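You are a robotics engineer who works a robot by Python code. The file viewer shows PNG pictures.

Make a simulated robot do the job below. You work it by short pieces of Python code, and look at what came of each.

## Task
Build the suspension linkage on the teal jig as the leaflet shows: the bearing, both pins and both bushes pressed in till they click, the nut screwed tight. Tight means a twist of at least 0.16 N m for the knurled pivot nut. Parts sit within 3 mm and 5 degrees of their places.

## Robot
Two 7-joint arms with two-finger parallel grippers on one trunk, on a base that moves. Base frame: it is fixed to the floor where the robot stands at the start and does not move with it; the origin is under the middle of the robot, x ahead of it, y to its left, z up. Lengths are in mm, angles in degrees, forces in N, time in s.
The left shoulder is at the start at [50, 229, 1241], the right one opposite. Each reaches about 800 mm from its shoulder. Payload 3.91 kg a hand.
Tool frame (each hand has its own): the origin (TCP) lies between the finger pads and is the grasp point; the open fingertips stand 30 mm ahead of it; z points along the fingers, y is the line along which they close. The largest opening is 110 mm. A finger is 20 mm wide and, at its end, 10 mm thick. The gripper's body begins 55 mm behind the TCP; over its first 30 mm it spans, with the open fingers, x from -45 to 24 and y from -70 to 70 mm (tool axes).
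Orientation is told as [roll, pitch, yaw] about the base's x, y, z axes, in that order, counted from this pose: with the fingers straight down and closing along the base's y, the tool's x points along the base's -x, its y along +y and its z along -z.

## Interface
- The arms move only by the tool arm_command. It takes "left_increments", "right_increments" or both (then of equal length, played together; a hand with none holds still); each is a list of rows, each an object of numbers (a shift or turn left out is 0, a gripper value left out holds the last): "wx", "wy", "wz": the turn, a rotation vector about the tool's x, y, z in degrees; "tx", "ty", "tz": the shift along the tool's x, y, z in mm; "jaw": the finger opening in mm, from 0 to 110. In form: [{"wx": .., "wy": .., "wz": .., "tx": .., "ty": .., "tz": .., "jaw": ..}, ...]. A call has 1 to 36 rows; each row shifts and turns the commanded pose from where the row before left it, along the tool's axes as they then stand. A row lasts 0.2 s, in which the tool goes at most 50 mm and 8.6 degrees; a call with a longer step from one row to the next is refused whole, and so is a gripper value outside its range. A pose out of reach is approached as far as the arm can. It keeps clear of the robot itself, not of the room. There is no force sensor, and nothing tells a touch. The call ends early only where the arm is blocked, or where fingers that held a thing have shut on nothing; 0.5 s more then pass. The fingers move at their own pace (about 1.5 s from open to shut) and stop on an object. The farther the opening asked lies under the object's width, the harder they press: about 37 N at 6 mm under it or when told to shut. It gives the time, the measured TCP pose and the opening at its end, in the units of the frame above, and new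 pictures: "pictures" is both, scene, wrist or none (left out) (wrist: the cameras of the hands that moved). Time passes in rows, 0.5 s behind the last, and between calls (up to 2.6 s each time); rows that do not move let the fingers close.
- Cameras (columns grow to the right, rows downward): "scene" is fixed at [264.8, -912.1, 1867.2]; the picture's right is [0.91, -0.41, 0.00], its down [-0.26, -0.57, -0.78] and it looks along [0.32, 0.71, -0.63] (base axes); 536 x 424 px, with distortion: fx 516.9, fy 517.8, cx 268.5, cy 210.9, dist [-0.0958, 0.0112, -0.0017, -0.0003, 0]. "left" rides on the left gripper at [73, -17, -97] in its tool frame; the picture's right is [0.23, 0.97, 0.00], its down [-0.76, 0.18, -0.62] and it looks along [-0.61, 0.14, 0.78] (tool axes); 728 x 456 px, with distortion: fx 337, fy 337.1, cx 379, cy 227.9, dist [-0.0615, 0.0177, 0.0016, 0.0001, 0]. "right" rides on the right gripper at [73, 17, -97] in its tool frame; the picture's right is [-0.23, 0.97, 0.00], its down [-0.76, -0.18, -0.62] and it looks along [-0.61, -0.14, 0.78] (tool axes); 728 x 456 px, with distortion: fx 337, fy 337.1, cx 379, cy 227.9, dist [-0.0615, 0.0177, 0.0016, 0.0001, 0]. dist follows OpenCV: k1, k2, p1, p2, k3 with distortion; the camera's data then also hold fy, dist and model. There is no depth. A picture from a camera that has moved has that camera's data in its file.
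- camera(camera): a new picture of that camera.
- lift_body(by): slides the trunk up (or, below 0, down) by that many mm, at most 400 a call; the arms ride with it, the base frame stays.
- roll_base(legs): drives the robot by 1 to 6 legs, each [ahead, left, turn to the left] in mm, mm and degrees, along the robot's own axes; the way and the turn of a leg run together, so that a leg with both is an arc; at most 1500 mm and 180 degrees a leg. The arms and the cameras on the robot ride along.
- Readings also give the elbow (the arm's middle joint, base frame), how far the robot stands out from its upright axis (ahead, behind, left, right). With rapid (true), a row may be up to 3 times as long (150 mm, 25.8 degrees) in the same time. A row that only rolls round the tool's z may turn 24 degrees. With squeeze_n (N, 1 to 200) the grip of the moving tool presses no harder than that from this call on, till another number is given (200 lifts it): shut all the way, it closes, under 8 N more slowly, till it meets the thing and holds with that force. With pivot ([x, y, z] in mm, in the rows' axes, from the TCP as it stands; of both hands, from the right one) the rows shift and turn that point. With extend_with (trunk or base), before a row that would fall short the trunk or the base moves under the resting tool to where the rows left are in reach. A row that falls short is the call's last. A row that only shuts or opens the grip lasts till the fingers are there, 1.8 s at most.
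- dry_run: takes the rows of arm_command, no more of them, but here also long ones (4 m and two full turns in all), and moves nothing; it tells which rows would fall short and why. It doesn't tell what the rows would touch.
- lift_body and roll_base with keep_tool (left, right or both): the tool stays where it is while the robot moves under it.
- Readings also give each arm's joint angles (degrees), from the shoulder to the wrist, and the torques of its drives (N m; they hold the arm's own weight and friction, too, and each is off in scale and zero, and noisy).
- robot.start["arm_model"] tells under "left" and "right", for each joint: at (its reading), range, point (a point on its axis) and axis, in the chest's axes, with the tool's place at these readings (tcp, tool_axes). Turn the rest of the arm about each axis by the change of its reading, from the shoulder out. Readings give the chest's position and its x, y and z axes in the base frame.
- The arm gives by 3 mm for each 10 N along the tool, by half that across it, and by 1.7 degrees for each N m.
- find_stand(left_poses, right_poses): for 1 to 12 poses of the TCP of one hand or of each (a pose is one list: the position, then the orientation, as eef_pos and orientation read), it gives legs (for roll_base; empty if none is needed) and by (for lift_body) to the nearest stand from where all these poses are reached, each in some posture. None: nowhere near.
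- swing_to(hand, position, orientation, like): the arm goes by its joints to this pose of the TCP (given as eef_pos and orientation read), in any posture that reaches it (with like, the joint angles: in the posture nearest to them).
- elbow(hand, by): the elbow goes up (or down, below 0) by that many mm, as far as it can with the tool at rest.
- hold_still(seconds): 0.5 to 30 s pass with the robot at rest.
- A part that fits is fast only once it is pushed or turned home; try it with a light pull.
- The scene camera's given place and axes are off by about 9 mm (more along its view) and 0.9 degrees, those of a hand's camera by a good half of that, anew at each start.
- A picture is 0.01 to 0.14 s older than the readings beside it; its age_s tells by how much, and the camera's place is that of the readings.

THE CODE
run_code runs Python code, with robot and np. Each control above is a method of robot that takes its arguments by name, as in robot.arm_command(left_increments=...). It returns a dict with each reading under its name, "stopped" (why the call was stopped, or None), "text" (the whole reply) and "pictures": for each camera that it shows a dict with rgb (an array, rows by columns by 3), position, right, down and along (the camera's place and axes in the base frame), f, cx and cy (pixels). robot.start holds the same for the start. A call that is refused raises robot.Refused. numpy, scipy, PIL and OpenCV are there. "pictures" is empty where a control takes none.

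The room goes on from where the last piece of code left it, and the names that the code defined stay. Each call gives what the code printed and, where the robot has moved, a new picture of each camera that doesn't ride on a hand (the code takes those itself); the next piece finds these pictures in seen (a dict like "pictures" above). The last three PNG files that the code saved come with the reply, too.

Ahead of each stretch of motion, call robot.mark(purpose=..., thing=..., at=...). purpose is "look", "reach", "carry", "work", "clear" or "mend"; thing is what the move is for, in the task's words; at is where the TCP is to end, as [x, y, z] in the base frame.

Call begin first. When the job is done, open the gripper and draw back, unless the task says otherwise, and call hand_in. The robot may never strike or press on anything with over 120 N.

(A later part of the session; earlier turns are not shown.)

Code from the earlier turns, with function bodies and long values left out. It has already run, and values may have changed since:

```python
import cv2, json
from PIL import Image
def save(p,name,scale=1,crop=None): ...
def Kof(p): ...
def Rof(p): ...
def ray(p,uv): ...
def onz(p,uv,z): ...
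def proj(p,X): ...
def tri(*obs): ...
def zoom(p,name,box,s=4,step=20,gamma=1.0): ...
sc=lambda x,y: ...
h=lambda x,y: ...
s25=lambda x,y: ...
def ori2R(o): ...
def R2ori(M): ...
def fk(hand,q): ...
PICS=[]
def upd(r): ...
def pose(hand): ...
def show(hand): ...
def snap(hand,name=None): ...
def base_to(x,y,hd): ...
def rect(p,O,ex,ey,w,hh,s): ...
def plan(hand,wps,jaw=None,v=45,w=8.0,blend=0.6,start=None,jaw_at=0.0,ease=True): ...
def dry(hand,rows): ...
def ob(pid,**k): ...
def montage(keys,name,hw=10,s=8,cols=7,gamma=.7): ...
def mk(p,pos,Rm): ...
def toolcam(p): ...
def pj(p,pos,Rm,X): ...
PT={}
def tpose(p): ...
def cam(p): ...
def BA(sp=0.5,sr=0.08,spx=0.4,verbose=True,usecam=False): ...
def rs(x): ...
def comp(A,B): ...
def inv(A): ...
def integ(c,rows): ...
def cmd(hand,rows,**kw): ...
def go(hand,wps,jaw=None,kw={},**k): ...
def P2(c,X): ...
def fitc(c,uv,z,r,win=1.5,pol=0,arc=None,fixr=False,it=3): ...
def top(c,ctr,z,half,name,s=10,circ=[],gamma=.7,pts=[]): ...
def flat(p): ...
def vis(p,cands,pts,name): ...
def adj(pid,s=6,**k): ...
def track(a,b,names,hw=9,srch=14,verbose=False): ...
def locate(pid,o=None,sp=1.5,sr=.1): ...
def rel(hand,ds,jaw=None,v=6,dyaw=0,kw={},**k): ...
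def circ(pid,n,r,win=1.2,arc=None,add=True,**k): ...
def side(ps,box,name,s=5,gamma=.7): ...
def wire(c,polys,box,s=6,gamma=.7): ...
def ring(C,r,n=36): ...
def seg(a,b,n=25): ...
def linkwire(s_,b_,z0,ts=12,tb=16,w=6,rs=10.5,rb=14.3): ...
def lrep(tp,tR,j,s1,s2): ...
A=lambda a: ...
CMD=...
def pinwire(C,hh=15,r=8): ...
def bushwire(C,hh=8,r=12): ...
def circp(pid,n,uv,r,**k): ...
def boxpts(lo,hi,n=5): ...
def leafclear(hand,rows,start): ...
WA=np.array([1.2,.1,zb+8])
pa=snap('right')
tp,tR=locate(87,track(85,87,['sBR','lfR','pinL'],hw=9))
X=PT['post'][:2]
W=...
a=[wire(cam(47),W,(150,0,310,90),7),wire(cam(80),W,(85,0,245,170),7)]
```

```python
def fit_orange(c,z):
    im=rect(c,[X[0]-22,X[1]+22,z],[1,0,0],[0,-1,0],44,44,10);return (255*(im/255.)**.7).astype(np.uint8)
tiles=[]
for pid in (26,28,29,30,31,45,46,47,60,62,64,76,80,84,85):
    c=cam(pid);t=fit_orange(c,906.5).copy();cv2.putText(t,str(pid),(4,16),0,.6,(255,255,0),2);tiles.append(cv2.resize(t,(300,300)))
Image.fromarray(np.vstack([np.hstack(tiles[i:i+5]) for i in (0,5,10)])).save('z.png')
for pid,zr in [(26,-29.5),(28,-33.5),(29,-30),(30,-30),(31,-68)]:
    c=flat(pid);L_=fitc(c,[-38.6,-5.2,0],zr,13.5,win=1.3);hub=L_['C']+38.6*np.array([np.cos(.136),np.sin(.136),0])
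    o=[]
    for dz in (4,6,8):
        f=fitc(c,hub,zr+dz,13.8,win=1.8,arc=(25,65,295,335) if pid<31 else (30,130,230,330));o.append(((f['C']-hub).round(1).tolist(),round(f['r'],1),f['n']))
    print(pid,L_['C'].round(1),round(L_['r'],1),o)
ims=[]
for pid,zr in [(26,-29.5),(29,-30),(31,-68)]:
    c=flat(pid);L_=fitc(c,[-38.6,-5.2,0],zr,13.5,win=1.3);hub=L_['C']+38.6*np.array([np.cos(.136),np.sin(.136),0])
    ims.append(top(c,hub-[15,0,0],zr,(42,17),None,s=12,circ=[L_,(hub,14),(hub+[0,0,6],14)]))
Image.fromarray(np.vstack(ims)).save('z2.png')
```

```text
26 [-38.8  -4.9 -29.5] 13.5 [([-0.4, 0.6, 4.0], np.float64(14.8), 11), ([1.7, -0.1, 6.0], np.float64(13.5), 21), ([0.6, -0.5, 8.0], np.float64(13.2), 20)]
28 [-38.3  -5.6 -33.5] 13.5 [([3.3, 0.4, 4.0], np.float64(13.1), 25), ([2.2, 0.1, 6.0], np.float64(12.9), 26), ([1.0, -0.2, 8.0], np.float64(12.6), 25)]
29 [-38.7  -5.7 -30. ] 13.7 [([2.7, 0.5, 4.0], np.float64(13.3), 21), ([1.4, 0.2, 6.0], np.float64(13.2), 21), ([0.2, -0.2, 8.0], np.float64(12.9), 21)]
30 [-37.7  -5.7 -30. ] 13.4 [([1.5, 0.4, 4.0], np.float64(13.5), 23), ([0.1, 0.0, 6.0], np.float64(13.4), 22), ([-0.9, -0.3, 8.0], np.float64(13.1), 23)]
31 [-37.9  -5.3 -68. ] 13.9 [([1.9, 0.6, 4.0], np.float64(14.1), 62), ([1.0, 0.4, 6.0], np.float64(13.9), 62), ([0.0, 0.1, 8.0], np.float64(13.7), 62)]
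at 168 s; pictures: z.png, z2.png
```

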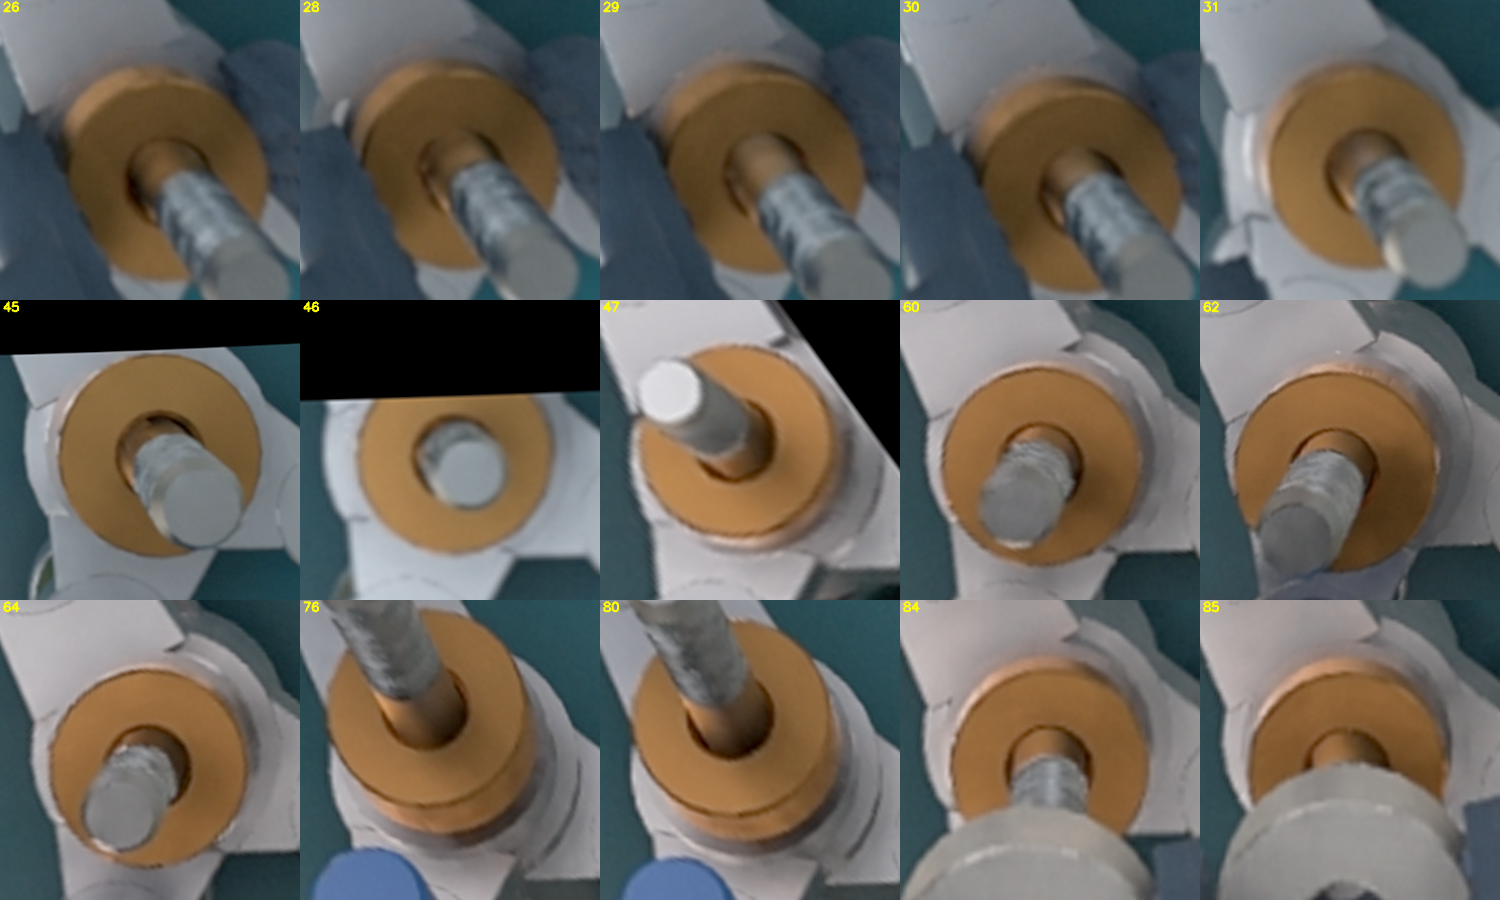

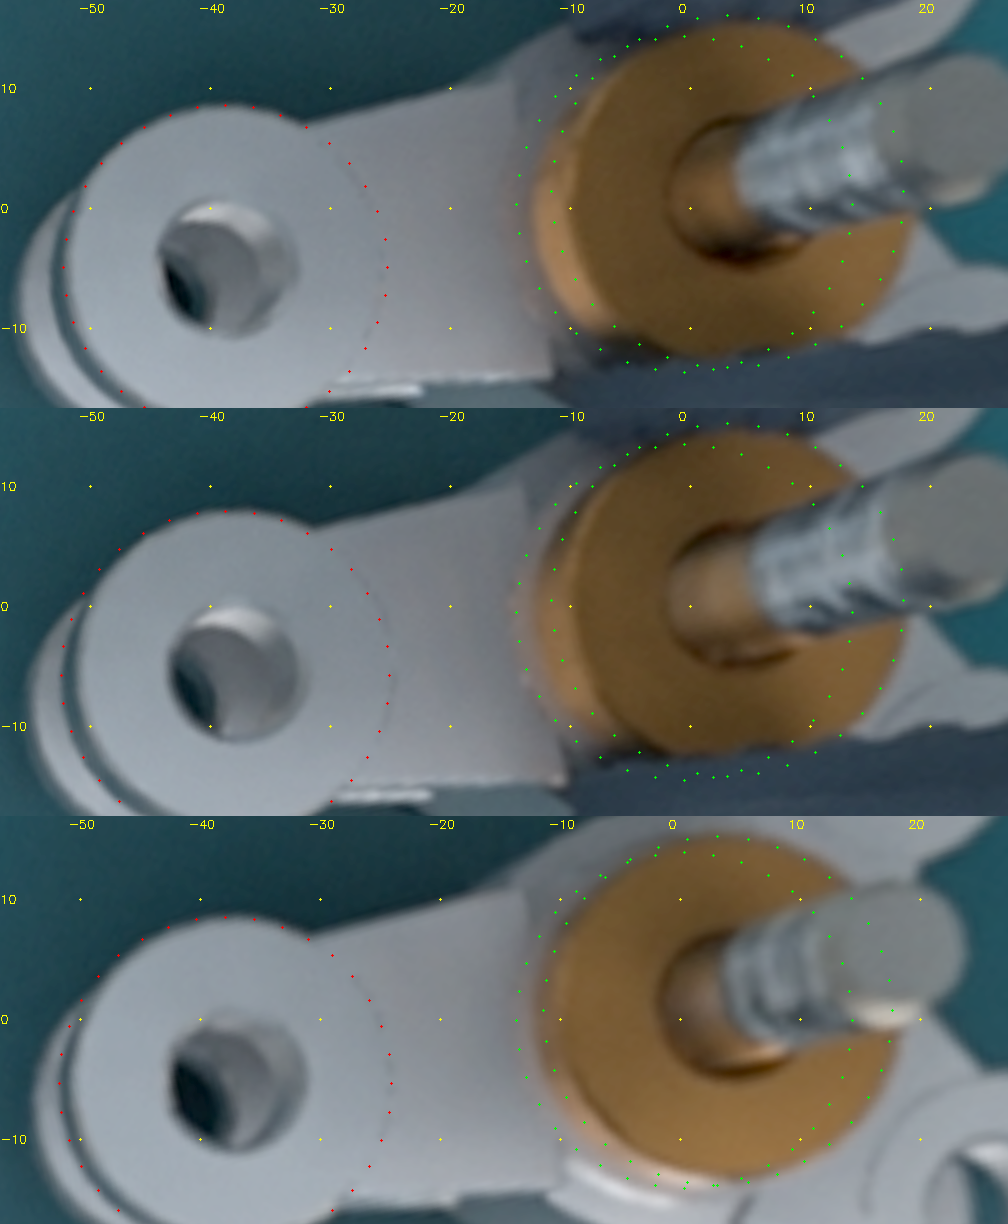

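```python
PT['brgTop'][2]=913.5
p0,Q0=CMD['right']
robot.mark(purpose='clear',thing='washer',at=[700,-315,1000])
r1=[dict(jaw=38)]+plan('right',[(p0+[0,0,38],None)],v=19,ease=False,start=CMD['right'])
rows=r1+plan('right',[([665,-150,1005],-112),([700,-315,1000],-172)],w=8.4,start=integ(CMD['right'],r1))
if leafclear('right',rows,CMD['right'])>30 and 'every row' in dry('right',rows):
    cmd('right',rows);p88=snap('right','r.png');zoom(p88,'z.png',(0,190,140,300),8,step=10,gamma=.7)
N=PT['nut'];show('left')
for yw in (40,70,100):
    rows=plan('left',[([N[0],N[1]-15,960],yw),([N[0],N[1],890],yw),([N[0],N[1],960],yw),([642,-70,1010],120),([642,-70,960],120)],start=CMD['left'],v=100,w=20)
    dry('left',rows+[dict(wz=90)]*3+[dict(wz=30)])
```

```text
leaflet clearance [105. 114. 124. 125. 129. 134. 139. 138. 136. 135. 142. 151. 160. 179. 186.]
15 rows: every row is in reach
t 171.8 right [699.8, -318.1, 999.8] [-0.1, 0.0, -172.2] gap 37.6 q [71.8, 110.5, -98.8, 138.1, -105.7, 68.1, 72.4] tau [0.97, 3.12, 4.39, 0.7, -0.14, 0.13, -0.08] elb [635.6, -584.7, 1307.3] chest [253.9, -222.5, 1281.3] stopped None
  cmd [ 700. -315. 1000.] [   0.    0. -172.] meas-cmd [-0.2 -3.1 -0.2]
pic 88
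t 171.8 left [358.6, 264.7, 1028.6] [0.0, 0.1, -3.9] gap 27.9 q [53.6, 46.6, -54.3, 106.6, 68.6, -103.4, -4.3] tau [11.88, 4.04, 6.68, 1.63, -0.04, -0.04, 0.11] elb [65.9, 243.9, 1155.4] chest [253.9, -222.5, 1281.3] stopped None
15 rows: every row is in reach
17 rows: every row is in reach
18 rows: every row is in reach
at 172 s; pictures: scene, r.png, z.png
```

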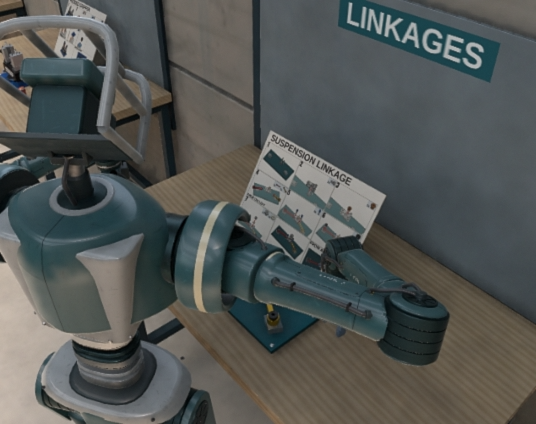

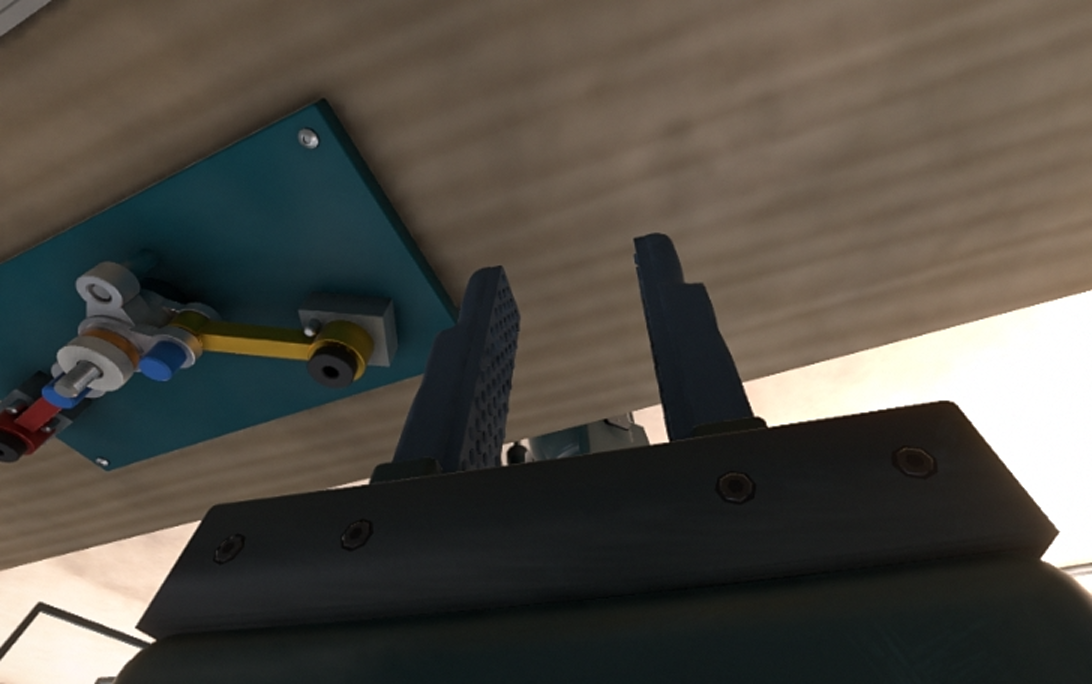

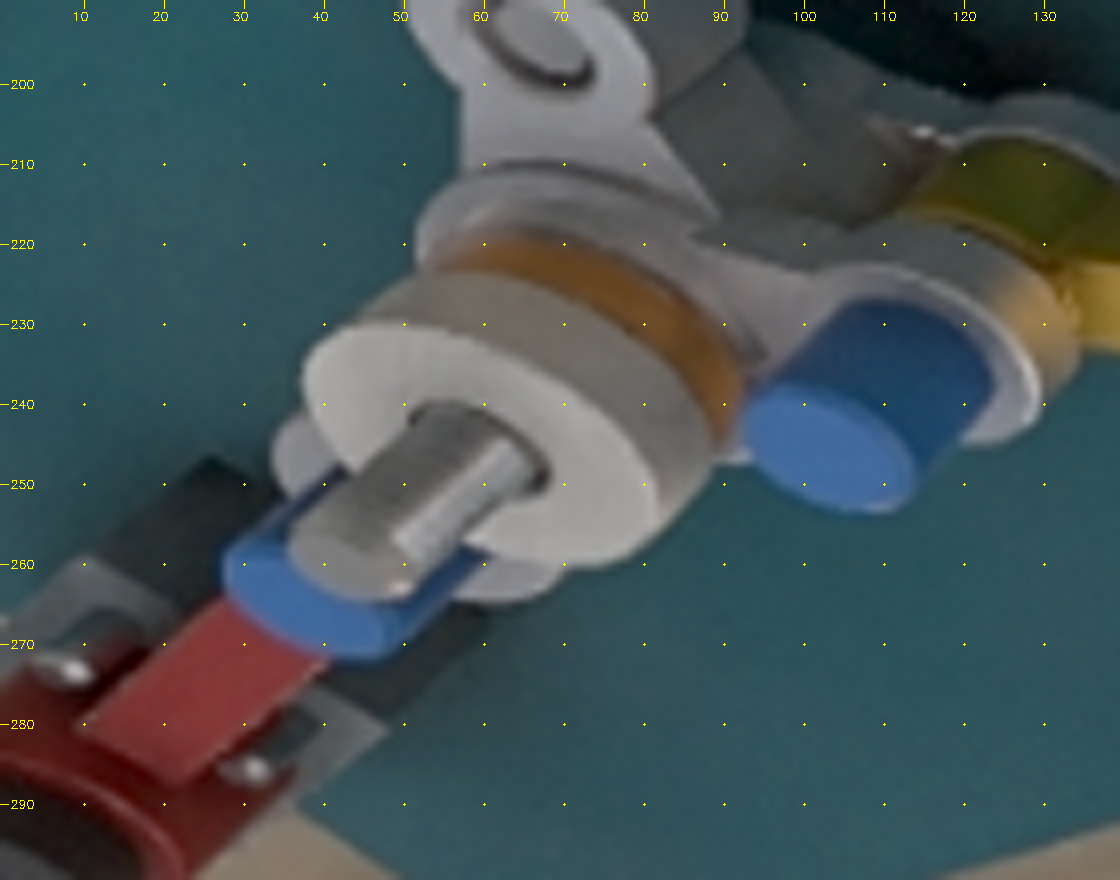

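```python
robot.mark(purpose='reach',thing='knurled pivot nut',at=[375,434,892])
CMD['left']=pose('left')
go('left',[([N[0]-3,N[1]-25,965],48),([N[0],N[1],925],55,20)],jaw=48,w=8.4)
p89=snap('left','l.png')
f=circ(89,'nut',17,win=2.5);g=fitc(cam(89),f['C'],N[2],5.2,win=1);print(g,f['C']-pose('left')[0])
top(cam(89),N,N[2],25,'z.png',s=14,circ=[f,g])
```

```text
t 174.3 left [375.8, 435.3, 925.6] [-0.1, 0.0, 55.3] gap 47.6 q [56.7, 30.7, -50.9, 51.9, 55.8, -87.2, 17.2] tau [16.02, 3.79, 4.91, 2.41, -0.08, 0.05, 0.07] elb [149.0, 234.7, 1142.6] chest [253.9, -222.5, 1281.3] stopped None
  cmd [375.  433.9 925. ] [ 0.  0. 55.] meas-cmd [0.8 1.4 0.6]
pic 89
  89 nut [375.04 434.99 872.37] r 16.7 78 / 90
{'C': array([375.10525283, 435.05725576, 872.36670107]), 'r': np.float64(5.800148197517344), 'uv': array([388.85328555, 157.89873033]), 'n': 66, 'N': 90} [ -0.76386185  -0.3082403  -53.23329893]
at 174 s; pictures: scene, l.png, z.png
```

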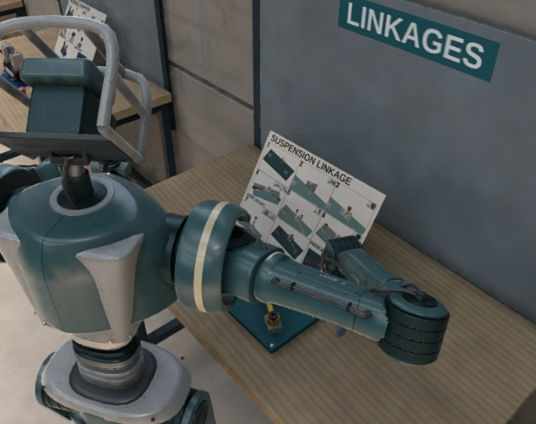

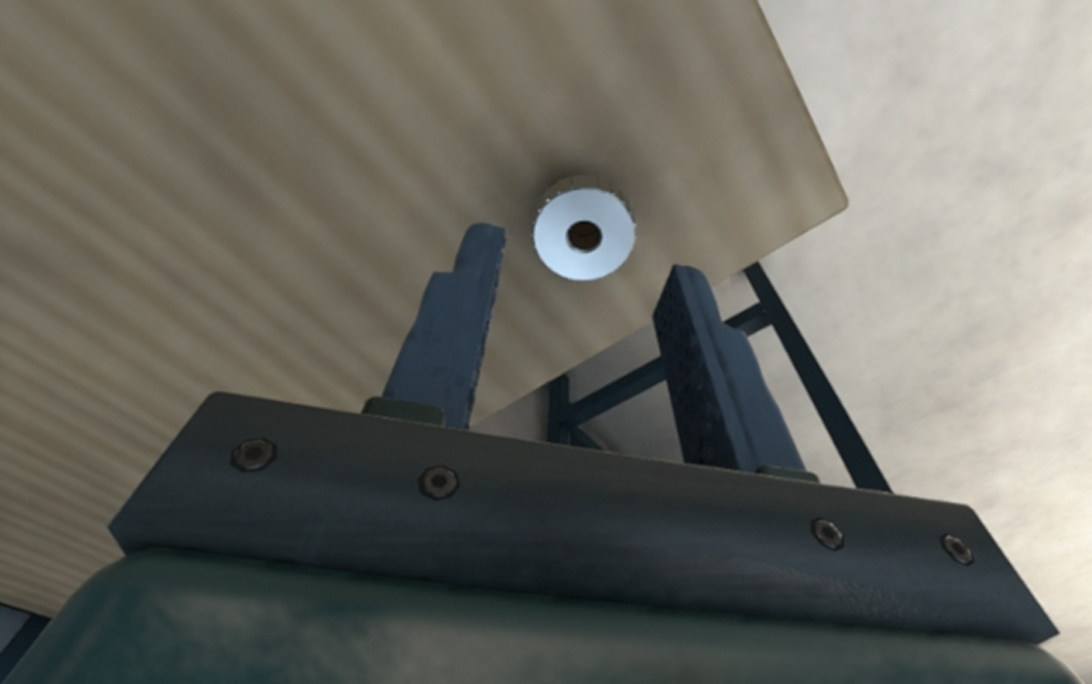

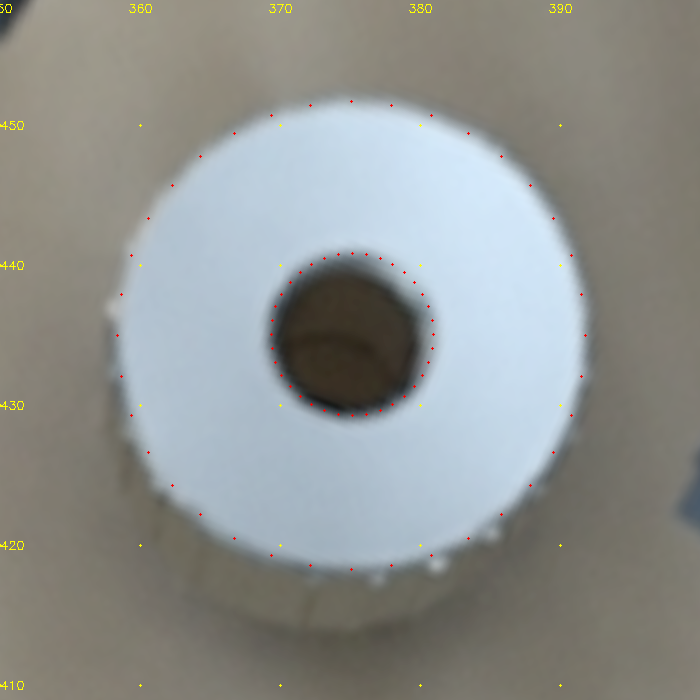

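```python
dd=f['C']+[0,0,19]-pose('left')[0];p0,Q0=CMD['left']
cmd('left',plan('left',[(p0+dd+[0,0,14],None),(p0+dd,None)],v=14,blend=.3,jaw=44,start=CMD['left']))
p=snap('left');i=p['id']
f=circ(i,'nut',16.7,win=2.5,pol=-1);dd=f['C']+[0,0,19]-pose('left')[0];print(dd)
if np.abs(dd).max()<3.5 and f['n']>45:
    p0,Q0=CMD['left'];dd[2]=0
    cmd('left',(plan('left',[(p0+dd,None)],start=CMD['left']) if np.abs(dd).max()>.5 else [])+[dict(jaw=0)])
    p=snap('left','l.png');j=p['id'];zn=pose('left')[0][2]-N[2]
    f=fitc(flat(j),[0,0,0],-zn,16.7,win=2.,arc=(-50,50,130,230),pol=-1);g=fitc(flat(j),f['C'],-zn,5.8,win=.8);print(zn,f,g)
```

```text
t 175.5 left [374.0, 436.1, 890.8] [-0.1, 0.0, 55.3] gap 43.8 q [55.2, 28.4, -51.2, 46.2, 54.8, -82.6, 14.7] tau [15.0, 4.61, 4.52, 2.65, -0.04, 0.04, 0.14] elb [161.1, 230.8, 1131.1] chest [254.0, -222.5, 1281.3] stopped None
  cmd [374.2 433.6 890.8] [ 0.  0. 55.] meas-cmd [-0.2  2.5  0. ]
pic 90
  90 nut [374.43 434.42 872.37] r 16.52 82 / 90
[ 0.42517437 -1.67966177  0.56670107]
t 176.2 left [374.1, 434.8, 891.9] [-0.1, 0.0, 55.3] gap 32.9 q [54.9, 28.6, -51.1, 46.9, 54.8, -82.7, 15.1] tau [16.0, 3.77, 4.51, 2.31, -0.16, 0.04, 0.07] elb [157.9, 231.8, 1130.0] chest [253.9, -222.5, 1281.3] stopped None
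  cmd [374.6 431.9 890.8] [ 0.  0. 55.] meas-cmd [-0.5  2.9  1.1]
pic 91
19.533298928367458 {'C': array([  0.33228704,   0.03644692, -19.53329893]), 'r': np.float64(17.032997136560777), 'uv': array([389.04659966, 196.2574444 ]), 'n': 48, 'N': 68} {'C': array([  0.74842284,  -0.01226819, -19.53329893]), 'r': np.float64(5.876510051977026), 'uv': array([388.69312545, 197.04246482]), 'n': 83, 'N': 90}
at 176 s; pictures: scene, l.png
```

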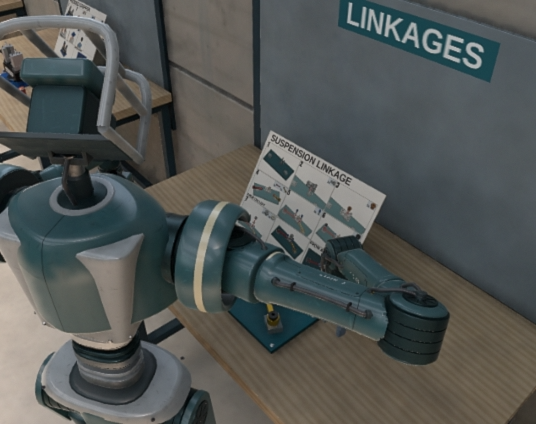

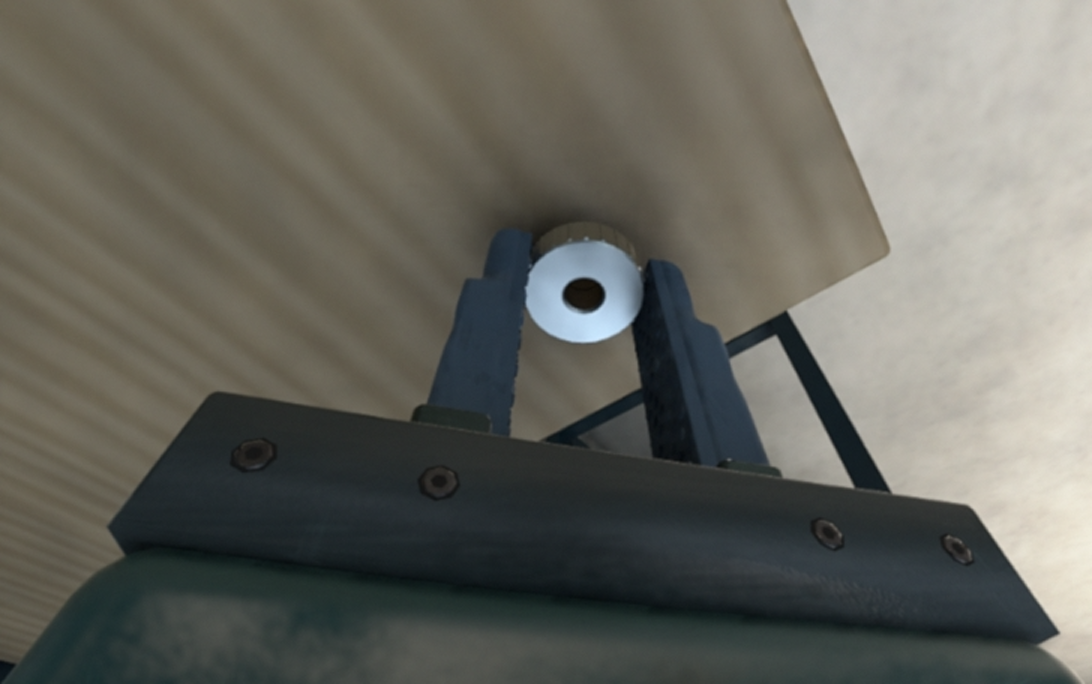

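```python
NU=np.array([-.6,0,zn+22])
tgt=PT['post']+[0,0,13]-ori2R([0,0,132])@NU
robot.mark(purpose='carry',thing='knurled pivot nut',at=[float(tgt[0]),float(tgt[1]),975])
p0,Q0=CMD['left']
rows=plan('left',[(p0+[0,-8,55],None,25),([500,200,1010],90),(tgt+[-12,20,22],130,42),(tgt,132,16)],w=8.4,start=CMD['left'])
if leafclear('left',rows+[dict(tz=25)]+[dict(wz=30)]*11,CMD['left'])>30 and 'every row' in dry('left',rows+[dict(tz=30)]+[dict(wz=80)]*4):
    cmd('left',rows)
    p92=snap('left','l.png');p93=snap('right');zoom(p93,'z.png',(0,190,140,330),7,step=10,gamma=.7)
```

```text
leaflet clearance [309. 313. 305. 283. 253. 228. 208. 193. 184. 179. 174. 168. 161. 154. 148. 141. 134. 130. 117. 118. 119. 129. 140. 125. 117. 118. 119. 122. 114. 111.]
23 rows: every row is in reach
t 180.3 left [642.8, -70.1, 994.4] [0.3, 0.1, 132.3] gap 32.8 q [62.6, -22.8, -77.6, 62.6, 56.9, -97.4, 162.4] tau [12.3, -3.47, 5.43, 2.8, 0.05, 0.03, 0.17] elb [376.1, 66.1, 1157.4] chest [253.8, -222.0, 1279.9] stopped None
  cmd [643.2 -70.6 992.7] [  0.   0. 132.] meas-cmd [-0.4  0.5  1.7]
pic 92
pic 93
at 180 s; pictures: scene, l.png, z.png
```

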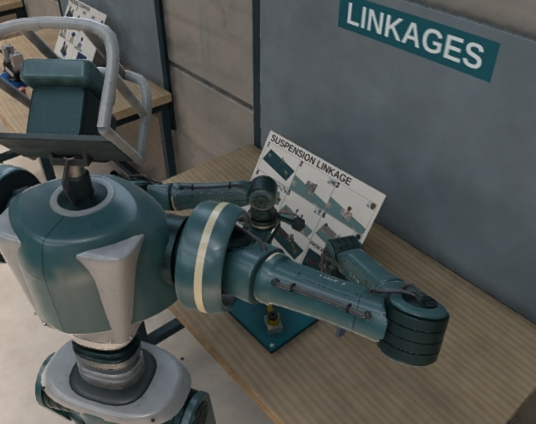

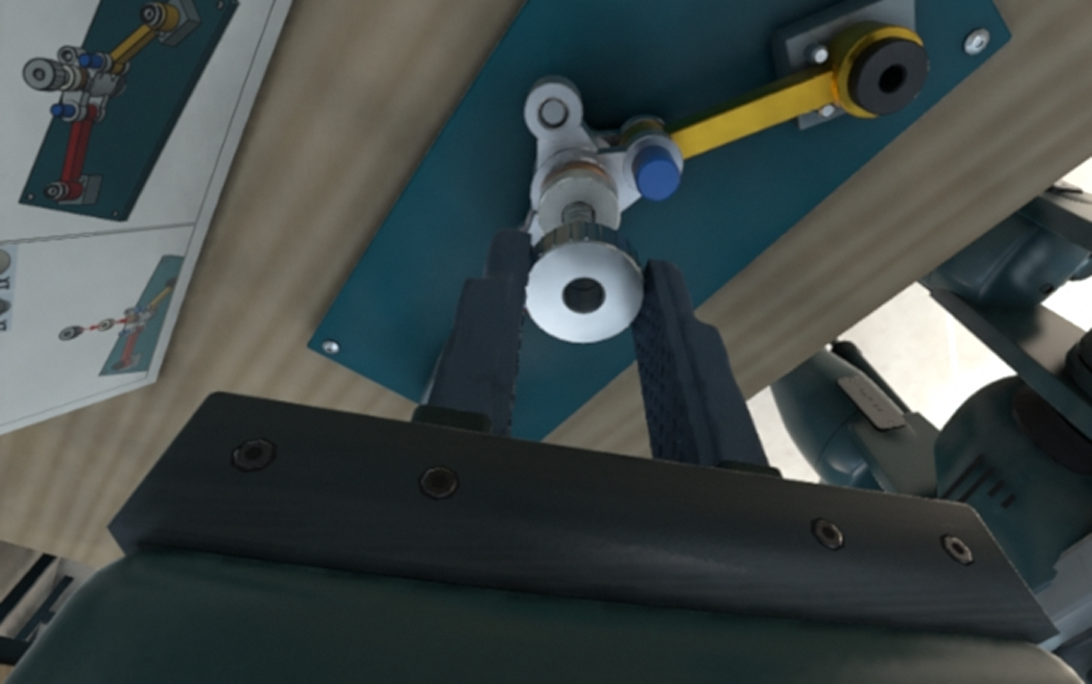

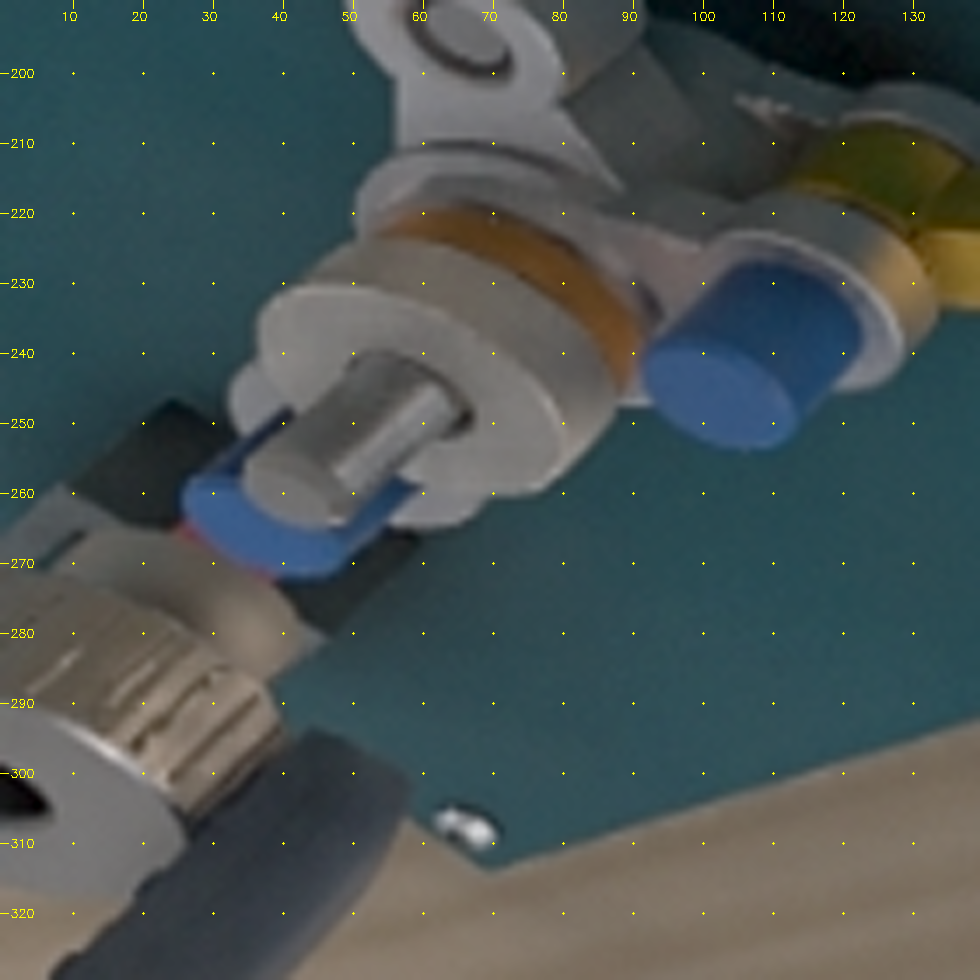

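```python
PT['waTop']=np.array([*PT['post'][:2],921.5])
ob(92,sFR=h(977,41),sBL=h(330.5,346.5),cBL=h(307,346),lfL=h(157,381))
tp,tR=locate(92)
f=circ(92,'waTop',14.9,win=1,arc=(-130,40));g=circ(92,'waTop',5.7,win=.8,arc=(-130,40),add=False);k=circ(92,'jG',10.5,win=1,arc=(-110,70))
tp,tR=locate(92)
m=fitc(cam(92),h(657,179),920.3,7.8,win=.8,arc=(60,240));PT['pinS']=m['C'];ob(92,pinS=m['uv']);print(m)
top(cam(92),(648,-80),921.5,35,'z.png',s=12,circ=[f,g,k,m,(PT['waTop'],5)])
e=tp+tR@NU-PT['post'];print(e)
```

```text
locate 92 [-0.16 -0.71 -0.47  0.09 -0.03 -0.14] {'sFR': 0.08, 'sBL': 0.35, 'cBL': 0.17, 'lfL': 0.48}
  92 waTop [641.97 -69.75 921.5 ] r 15.31 37 / 57
  92 waTop [642.14 -69.64 921.5 ] r 6.28 53 / 57
  92 jG [672.48 -79.88 901.  ] r 10.74 51 / 60
locate 92 [ 0.2  -1.36 -0.8   0.22  0.11 -0.18] {'sFR': 0.45, 'sBL': 0.16, 'cBL': 0.21, 'lfL': 0.36, 'waTop': 0.96, 'jG': 0.57}
{'C': array([ 638.24241669, -101.06476079,  920.3       ]), 'r': np.float64(7.881969641019737), 'uv': array([438.13557014, 118.5996311 ]), 'n': 49, 'N': 60}
[-0.37460969 -0.93098972 13.8896659 ]
at 180 s; pictures: z.png
```

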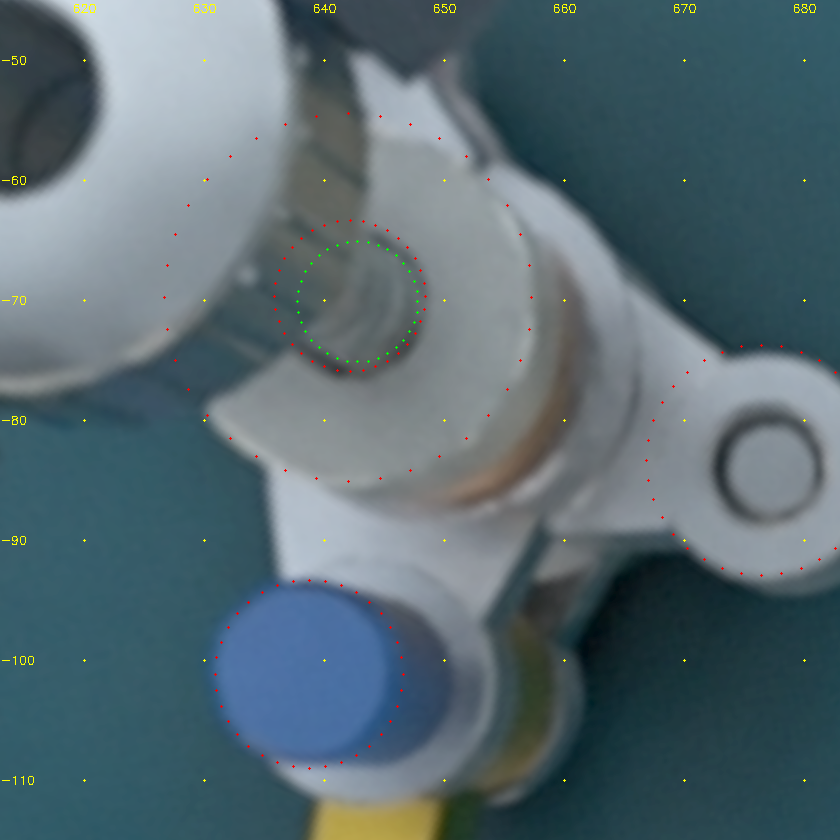

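```python
rel('left',[(.2,.9,-5),(.2,.9,-11.5)],v=6)
p=snap('left');i=p['id'];pr=snap('right')
tp,tR=locate(i,track(92,i,['sFR','sBL','lfL','pinS','jG'],hw=9))
e=tp+tR@NU-PT['post'];print(e)
j=pr['id'];ob(j,post=(40.8,260.3));locate(j,track(47,j,['sBR','sFL'],hw=7))
W=[ring(PT['post']+[0,0,e[2]],10),ring(PT['post']+[0,0,e[2]+22],16.7),ring(PT['post']+[0,0,e[2]+22],5.7),ring(PT['waTop'],14.9)]
Image.fromarray(wire(cam(j),W,(0,210,110,320),9)).save('z.png')
```

```text
t 181.1 left [644.5, -68.8, 983.5] [0.3, 0.1, 132.2] gap 32.8 q [63.9, -22.6, -80.9, 60.9, 59.8, -94.2, 162.4] tau [11.65, -3.22, 5.93, 2.35, -0.09, 0.05, 0.09] elb [375.4, 69.1, 1159.4] chest [254.0, -222.0, 1280.0] stopped None
  cmd [643.4 -69.7 981.2] [  0.   0. 132.] meas-cmd [1.1 0.9 2.3]
pic 94
pic 95
locate 94 [ 0.39 -0.56 -0.44  0.23  0.02 -0.18] {'sFR': 0.24, 'sBL': 0.12, 'lfL': 0.22, 'pinS': 0.02, 'jG': 0.38}
[1.57169821 1.17622601 3.34821681]
locate 95 [ 0.16  2.79 -1.68 -0.02 -0.08  0.12] {'post': 0.19, 'sBR': 0.27, 'sFL': 0.05}
at 181 s; pictures: scene, z.png
```

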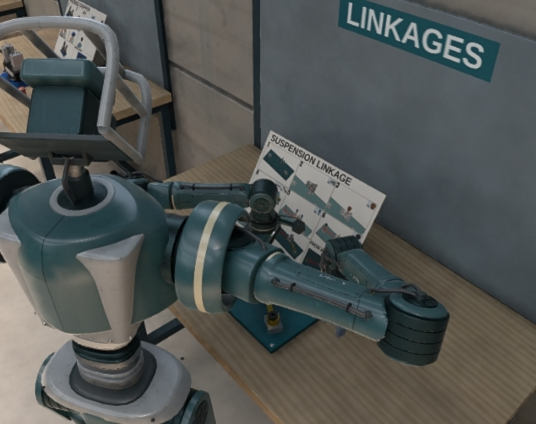

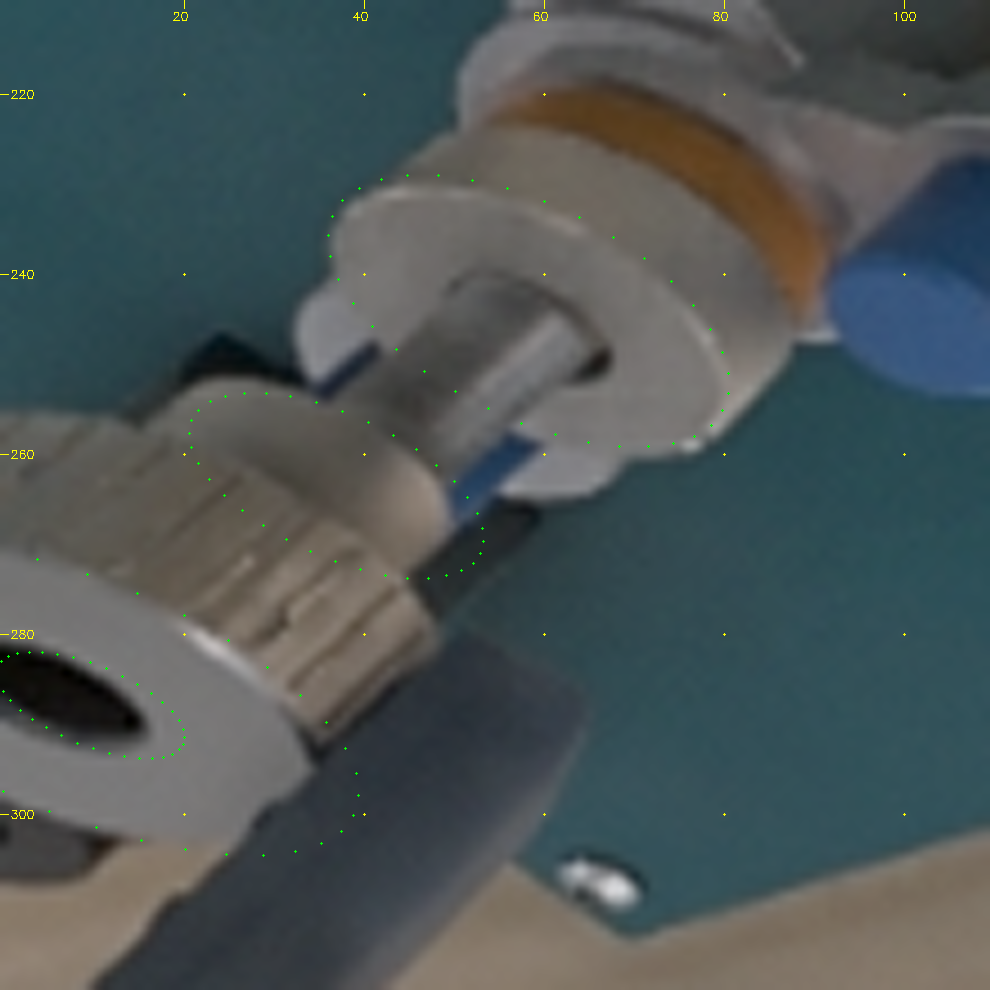

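```python
rel('left',[(-1.6,-1.3,-.5),(-1.6,-1.3,-3.5)],v=2,ease=False)
p=snap('left');i=p['id']
tp,tR=locate(i,track(92,i,['sFR','sBL','lfL','pinS','jG'],hw=9))
e=tp+tR@NU-PT['post'];print(e)
def sideview(e,name='z.png'):
    pr=snap('right');j=pr['id'];locate(j,track(95,j,['sBR','sFL'],hw=7));
    W=[ring(PT['post']+[0,0,e[2]],10),ring(PT['post']+[0,0,e[2]+22],16.7),ring(PT['post']+[0,0,e[2]+22],5.7),ring(PT['waTop'],14.9)]
    c=dict(cam(95));c['rgb']=pr['rgb'];Image.fromarray(wire(c,W,(0,210,110,320),9)).save(name);return pr
if np.linalg.norm(e[:2])<1.3:
    rel('left',[(-e[0]*.7,-e[1]*.7,-1),(-e[0]*.7,-e[1]*.7,-8)],v=3)
    p=snap('left');i=p['id']
    tp,tR=locate(i,track(92,i,['sFR','sBL','lfL','pinS','jG'],hw=9))
    e=tp+tR@NU-PT['post'];print(e)
sideview(e);
```

```text
t 182.2 left [643.1, -70.1, 979.6] [0.3, 0.1, 132.2] gap 32.8 q [63.4, -22.5, -81.2, 61.3, 59.4, -93.9, 162.7] tau [11.63, -4.11, 5.93, 1.94, -0.05, 0.07, 0.08] elb [374.8, 67.8, 1158.9] chest [254.0, -222.1, 1280.0] stopped None
  cmd [641.8 -71.  977.7] [  0.   0. 132.] meas-cmd [1.3 0.9 1.9]
pic 96
locate 96 [ 0.08 -0.7  -0.78  0.23  0.02 -0.18] {'sFR': 0.23, 'sBL': 0.08, 'lfL': 0.21, 'pinS': 0.11, 'jG': 0.49}
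[-0.13471885 -0.26503795 -0.88978856]
t 183.3 left [644.1, -70.9, 971.9] [0.3, 0.1, 132.2] gap 32.8 q [62.7, -22.7, -81.7, 60.3, 59.0, -93.1, 162.2] tau [11.57, -3.7, 5.84, 2.3, -0.05, 0.19, 0.08] elb [376.8, 66.5, 1156.8] chest [253.9, -222.0, 1280.0] stopped None
  cmd [641.9 -70.8 969.7] [  0.   0. 132.] meas-cmd [ 2.2 -0.1  2.2]
pic 97
locate 97 [-0.41 -0.2  -0.34  0.22  0.02 -0.21] {'sFR': 0.2, 'sBL': 0.09, 'lfL': 0.27, 'pinS': 0.15, 'jG': 0.36}
[ 0.37696699 -0.56761497 -8.14654303]
pic 98
locate 98 [ 0.41  2.72 -1.24 -0.06 -0.06  0.1 ] {'sBR': 0.16, 'sFL': 0.19}
at 183 s; pictures: scene, z.png
```

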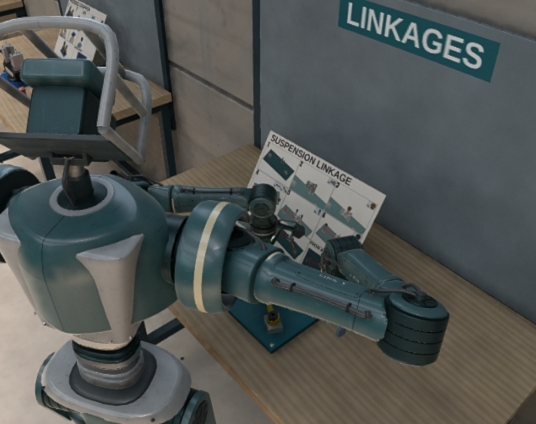

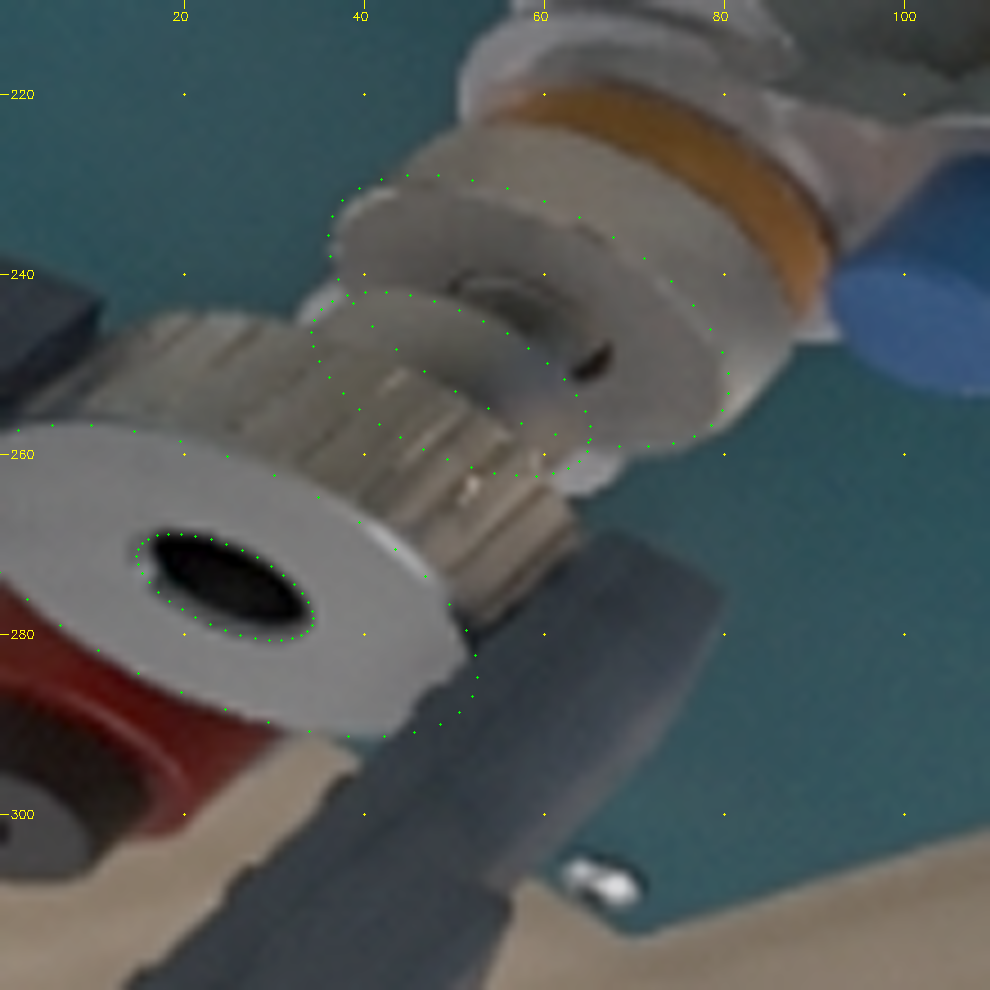

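```python
rel('left',[(-.3,.3,-5)],v=2.5,ease=False)
p=snap('left');i=p['id']
tp,tR=locate(i,track(92,i,['sFR','sBL','lfL','pinS','jG'],hw=9))
e=tp+tR@NU-PT['post'];print(e)
sideview(e);
```

```text
t 184.1 left [643.5, -69.5, 970.8] [0.2, 0.2, 132.2] gap 32.4 q [62.5, -22.7, -81.7, 60.2, 58.8, -92.9, 162.0] tau [7.78, -2.17, 3.22, 0.4, -0.31, 0.5, 0.03] elb [375.0, 65.9, 1157.3] chest [254.1, -223.3, 1281.0] stopped None
  cmd [641.6 -70.5 964.7] [  0.   0. 132.] meas-cmd [1.9 1.  6.1]
pic 99
locate 99 [-0.38 -1.3  -0.06  0.2   0.01 -0.21] {'sFR': 0.18, 'sBL': 0.07, 'lfL': 0.14, 'pinS': 0.07, 'jG': 0.39}
[-0.08384146 -0.2925205  -8.96977562]
pic 100
locate 100 [ 0.28  2.81 -1.13 -0.06 -0.06  0.1 ] {'sBR': 0.16, 'sFL': 0.18}
at 184 s; pictures: scene, z.png
```

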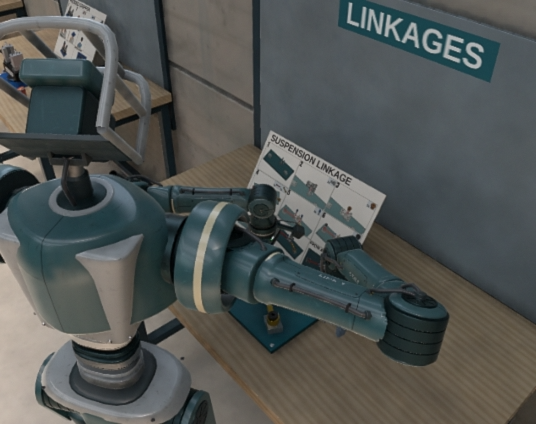

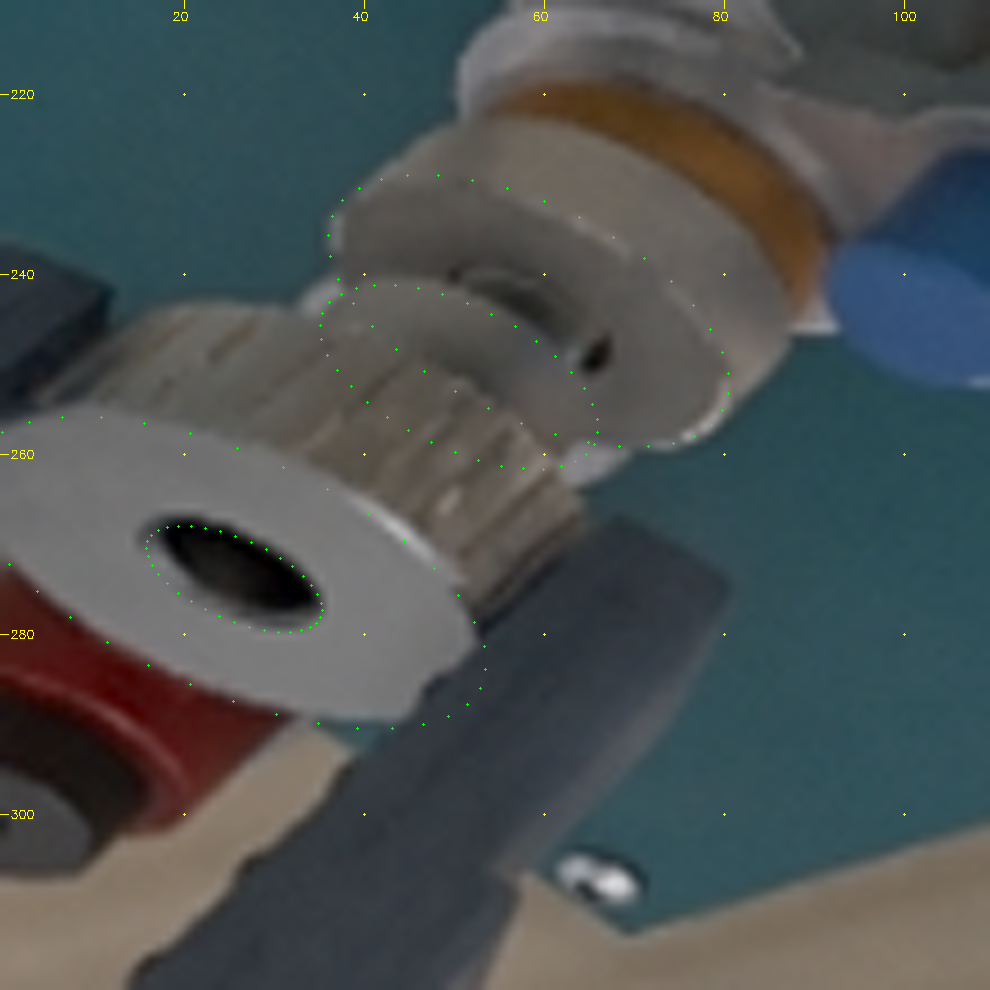

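```python
robot.mark(purpose='work',thing='knurled pivot nut',at=[643,-70,963])
def nutz(pr):
    # height of the nut's top from the parked right camera, which is located on the jig each time
    j=pr['id'];locate(j,track(95,j,['sBR','sFL','jG','pinS'],hw=7));c=cam(j)
    uv=P2(c,[*PT['post'][:2],pose('left')[0][2]-NUTOFF])[0]
    z=pose('left')[0][2]-NUTOFF
    for k in range(2):
        f=fitc(c,uv,z,5.3,win=2.0 if k==0 else 1,pol=1);uv=f['uv'];o,d=ray(c,uv);t=((PT['post']-o)[:2]@d[:2])/(d[:2]@d[:2]);z=(o+t*d)[2]
    print('nut top z',round(z,2),'miss',((o+t*d)-PT['post'])[:2].round(2),'r',round(f['r'],2),f['n']);return z
NUTOFF=19.5
ob(95,jG=P2(cam(95),PT['jG'])[0],pinS=P2(cam(95),PT['pinS'])[0])
z0=nutz(PICS[100])
cmd('left',[dict(wz=10)]+[dict(wz=20)]*7+[dict(wz=10)],squeeze_n=18)
pr=sideview(e);z1=nutz(pr);p=snap('left','l.png')
```

```text
locate 100 [ 0.19  2.81 -1.37 -0.05 -0.05  0.1 ] {'sBR': 0.27, 'sFL': 0.09, 'jG': 0.19, 'pinS': 0.13}
nut top z 951.11 miss [-0.18 -0.1 ] r 4.67 47
t 186.3 left [643.2, -70.2, 969.0] [-0.2, 0.2, -27.7] gap 32.2 q [71.5, -22.4, -93.6, 59.8, 73.7, -84.8, 5.7] tau [11.03, -1.45, 4.88, 0.26, -0.36, 0.71, 0.07] elb [383.7, 77.4, 1191.5] chest [254.1, -223.1, 1281.4] stopped None
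  cmd [641.6 -70.5 964.7] [  0.   0. -28.] meas-cmd [1.6 0.3 4.3]
pic 101
locate 101 [ 0.12  2.73 -1.17 -0.06 -0.06  0.09] {'sBR': 0.15, 'sFL': 0.17}
locate 101 [ 0.11  2.68 -1.28 -0.06 -0.05  0.09] {'sBR': 0.23, 'sFL': 0.12, 'jG': 0.18, 'pinS': 0.15}
nut top z 950.44 miss [0.08 0.04] r 4.8 57
pic 102
at 186 s; pictures: scene, z.png, l.png
```

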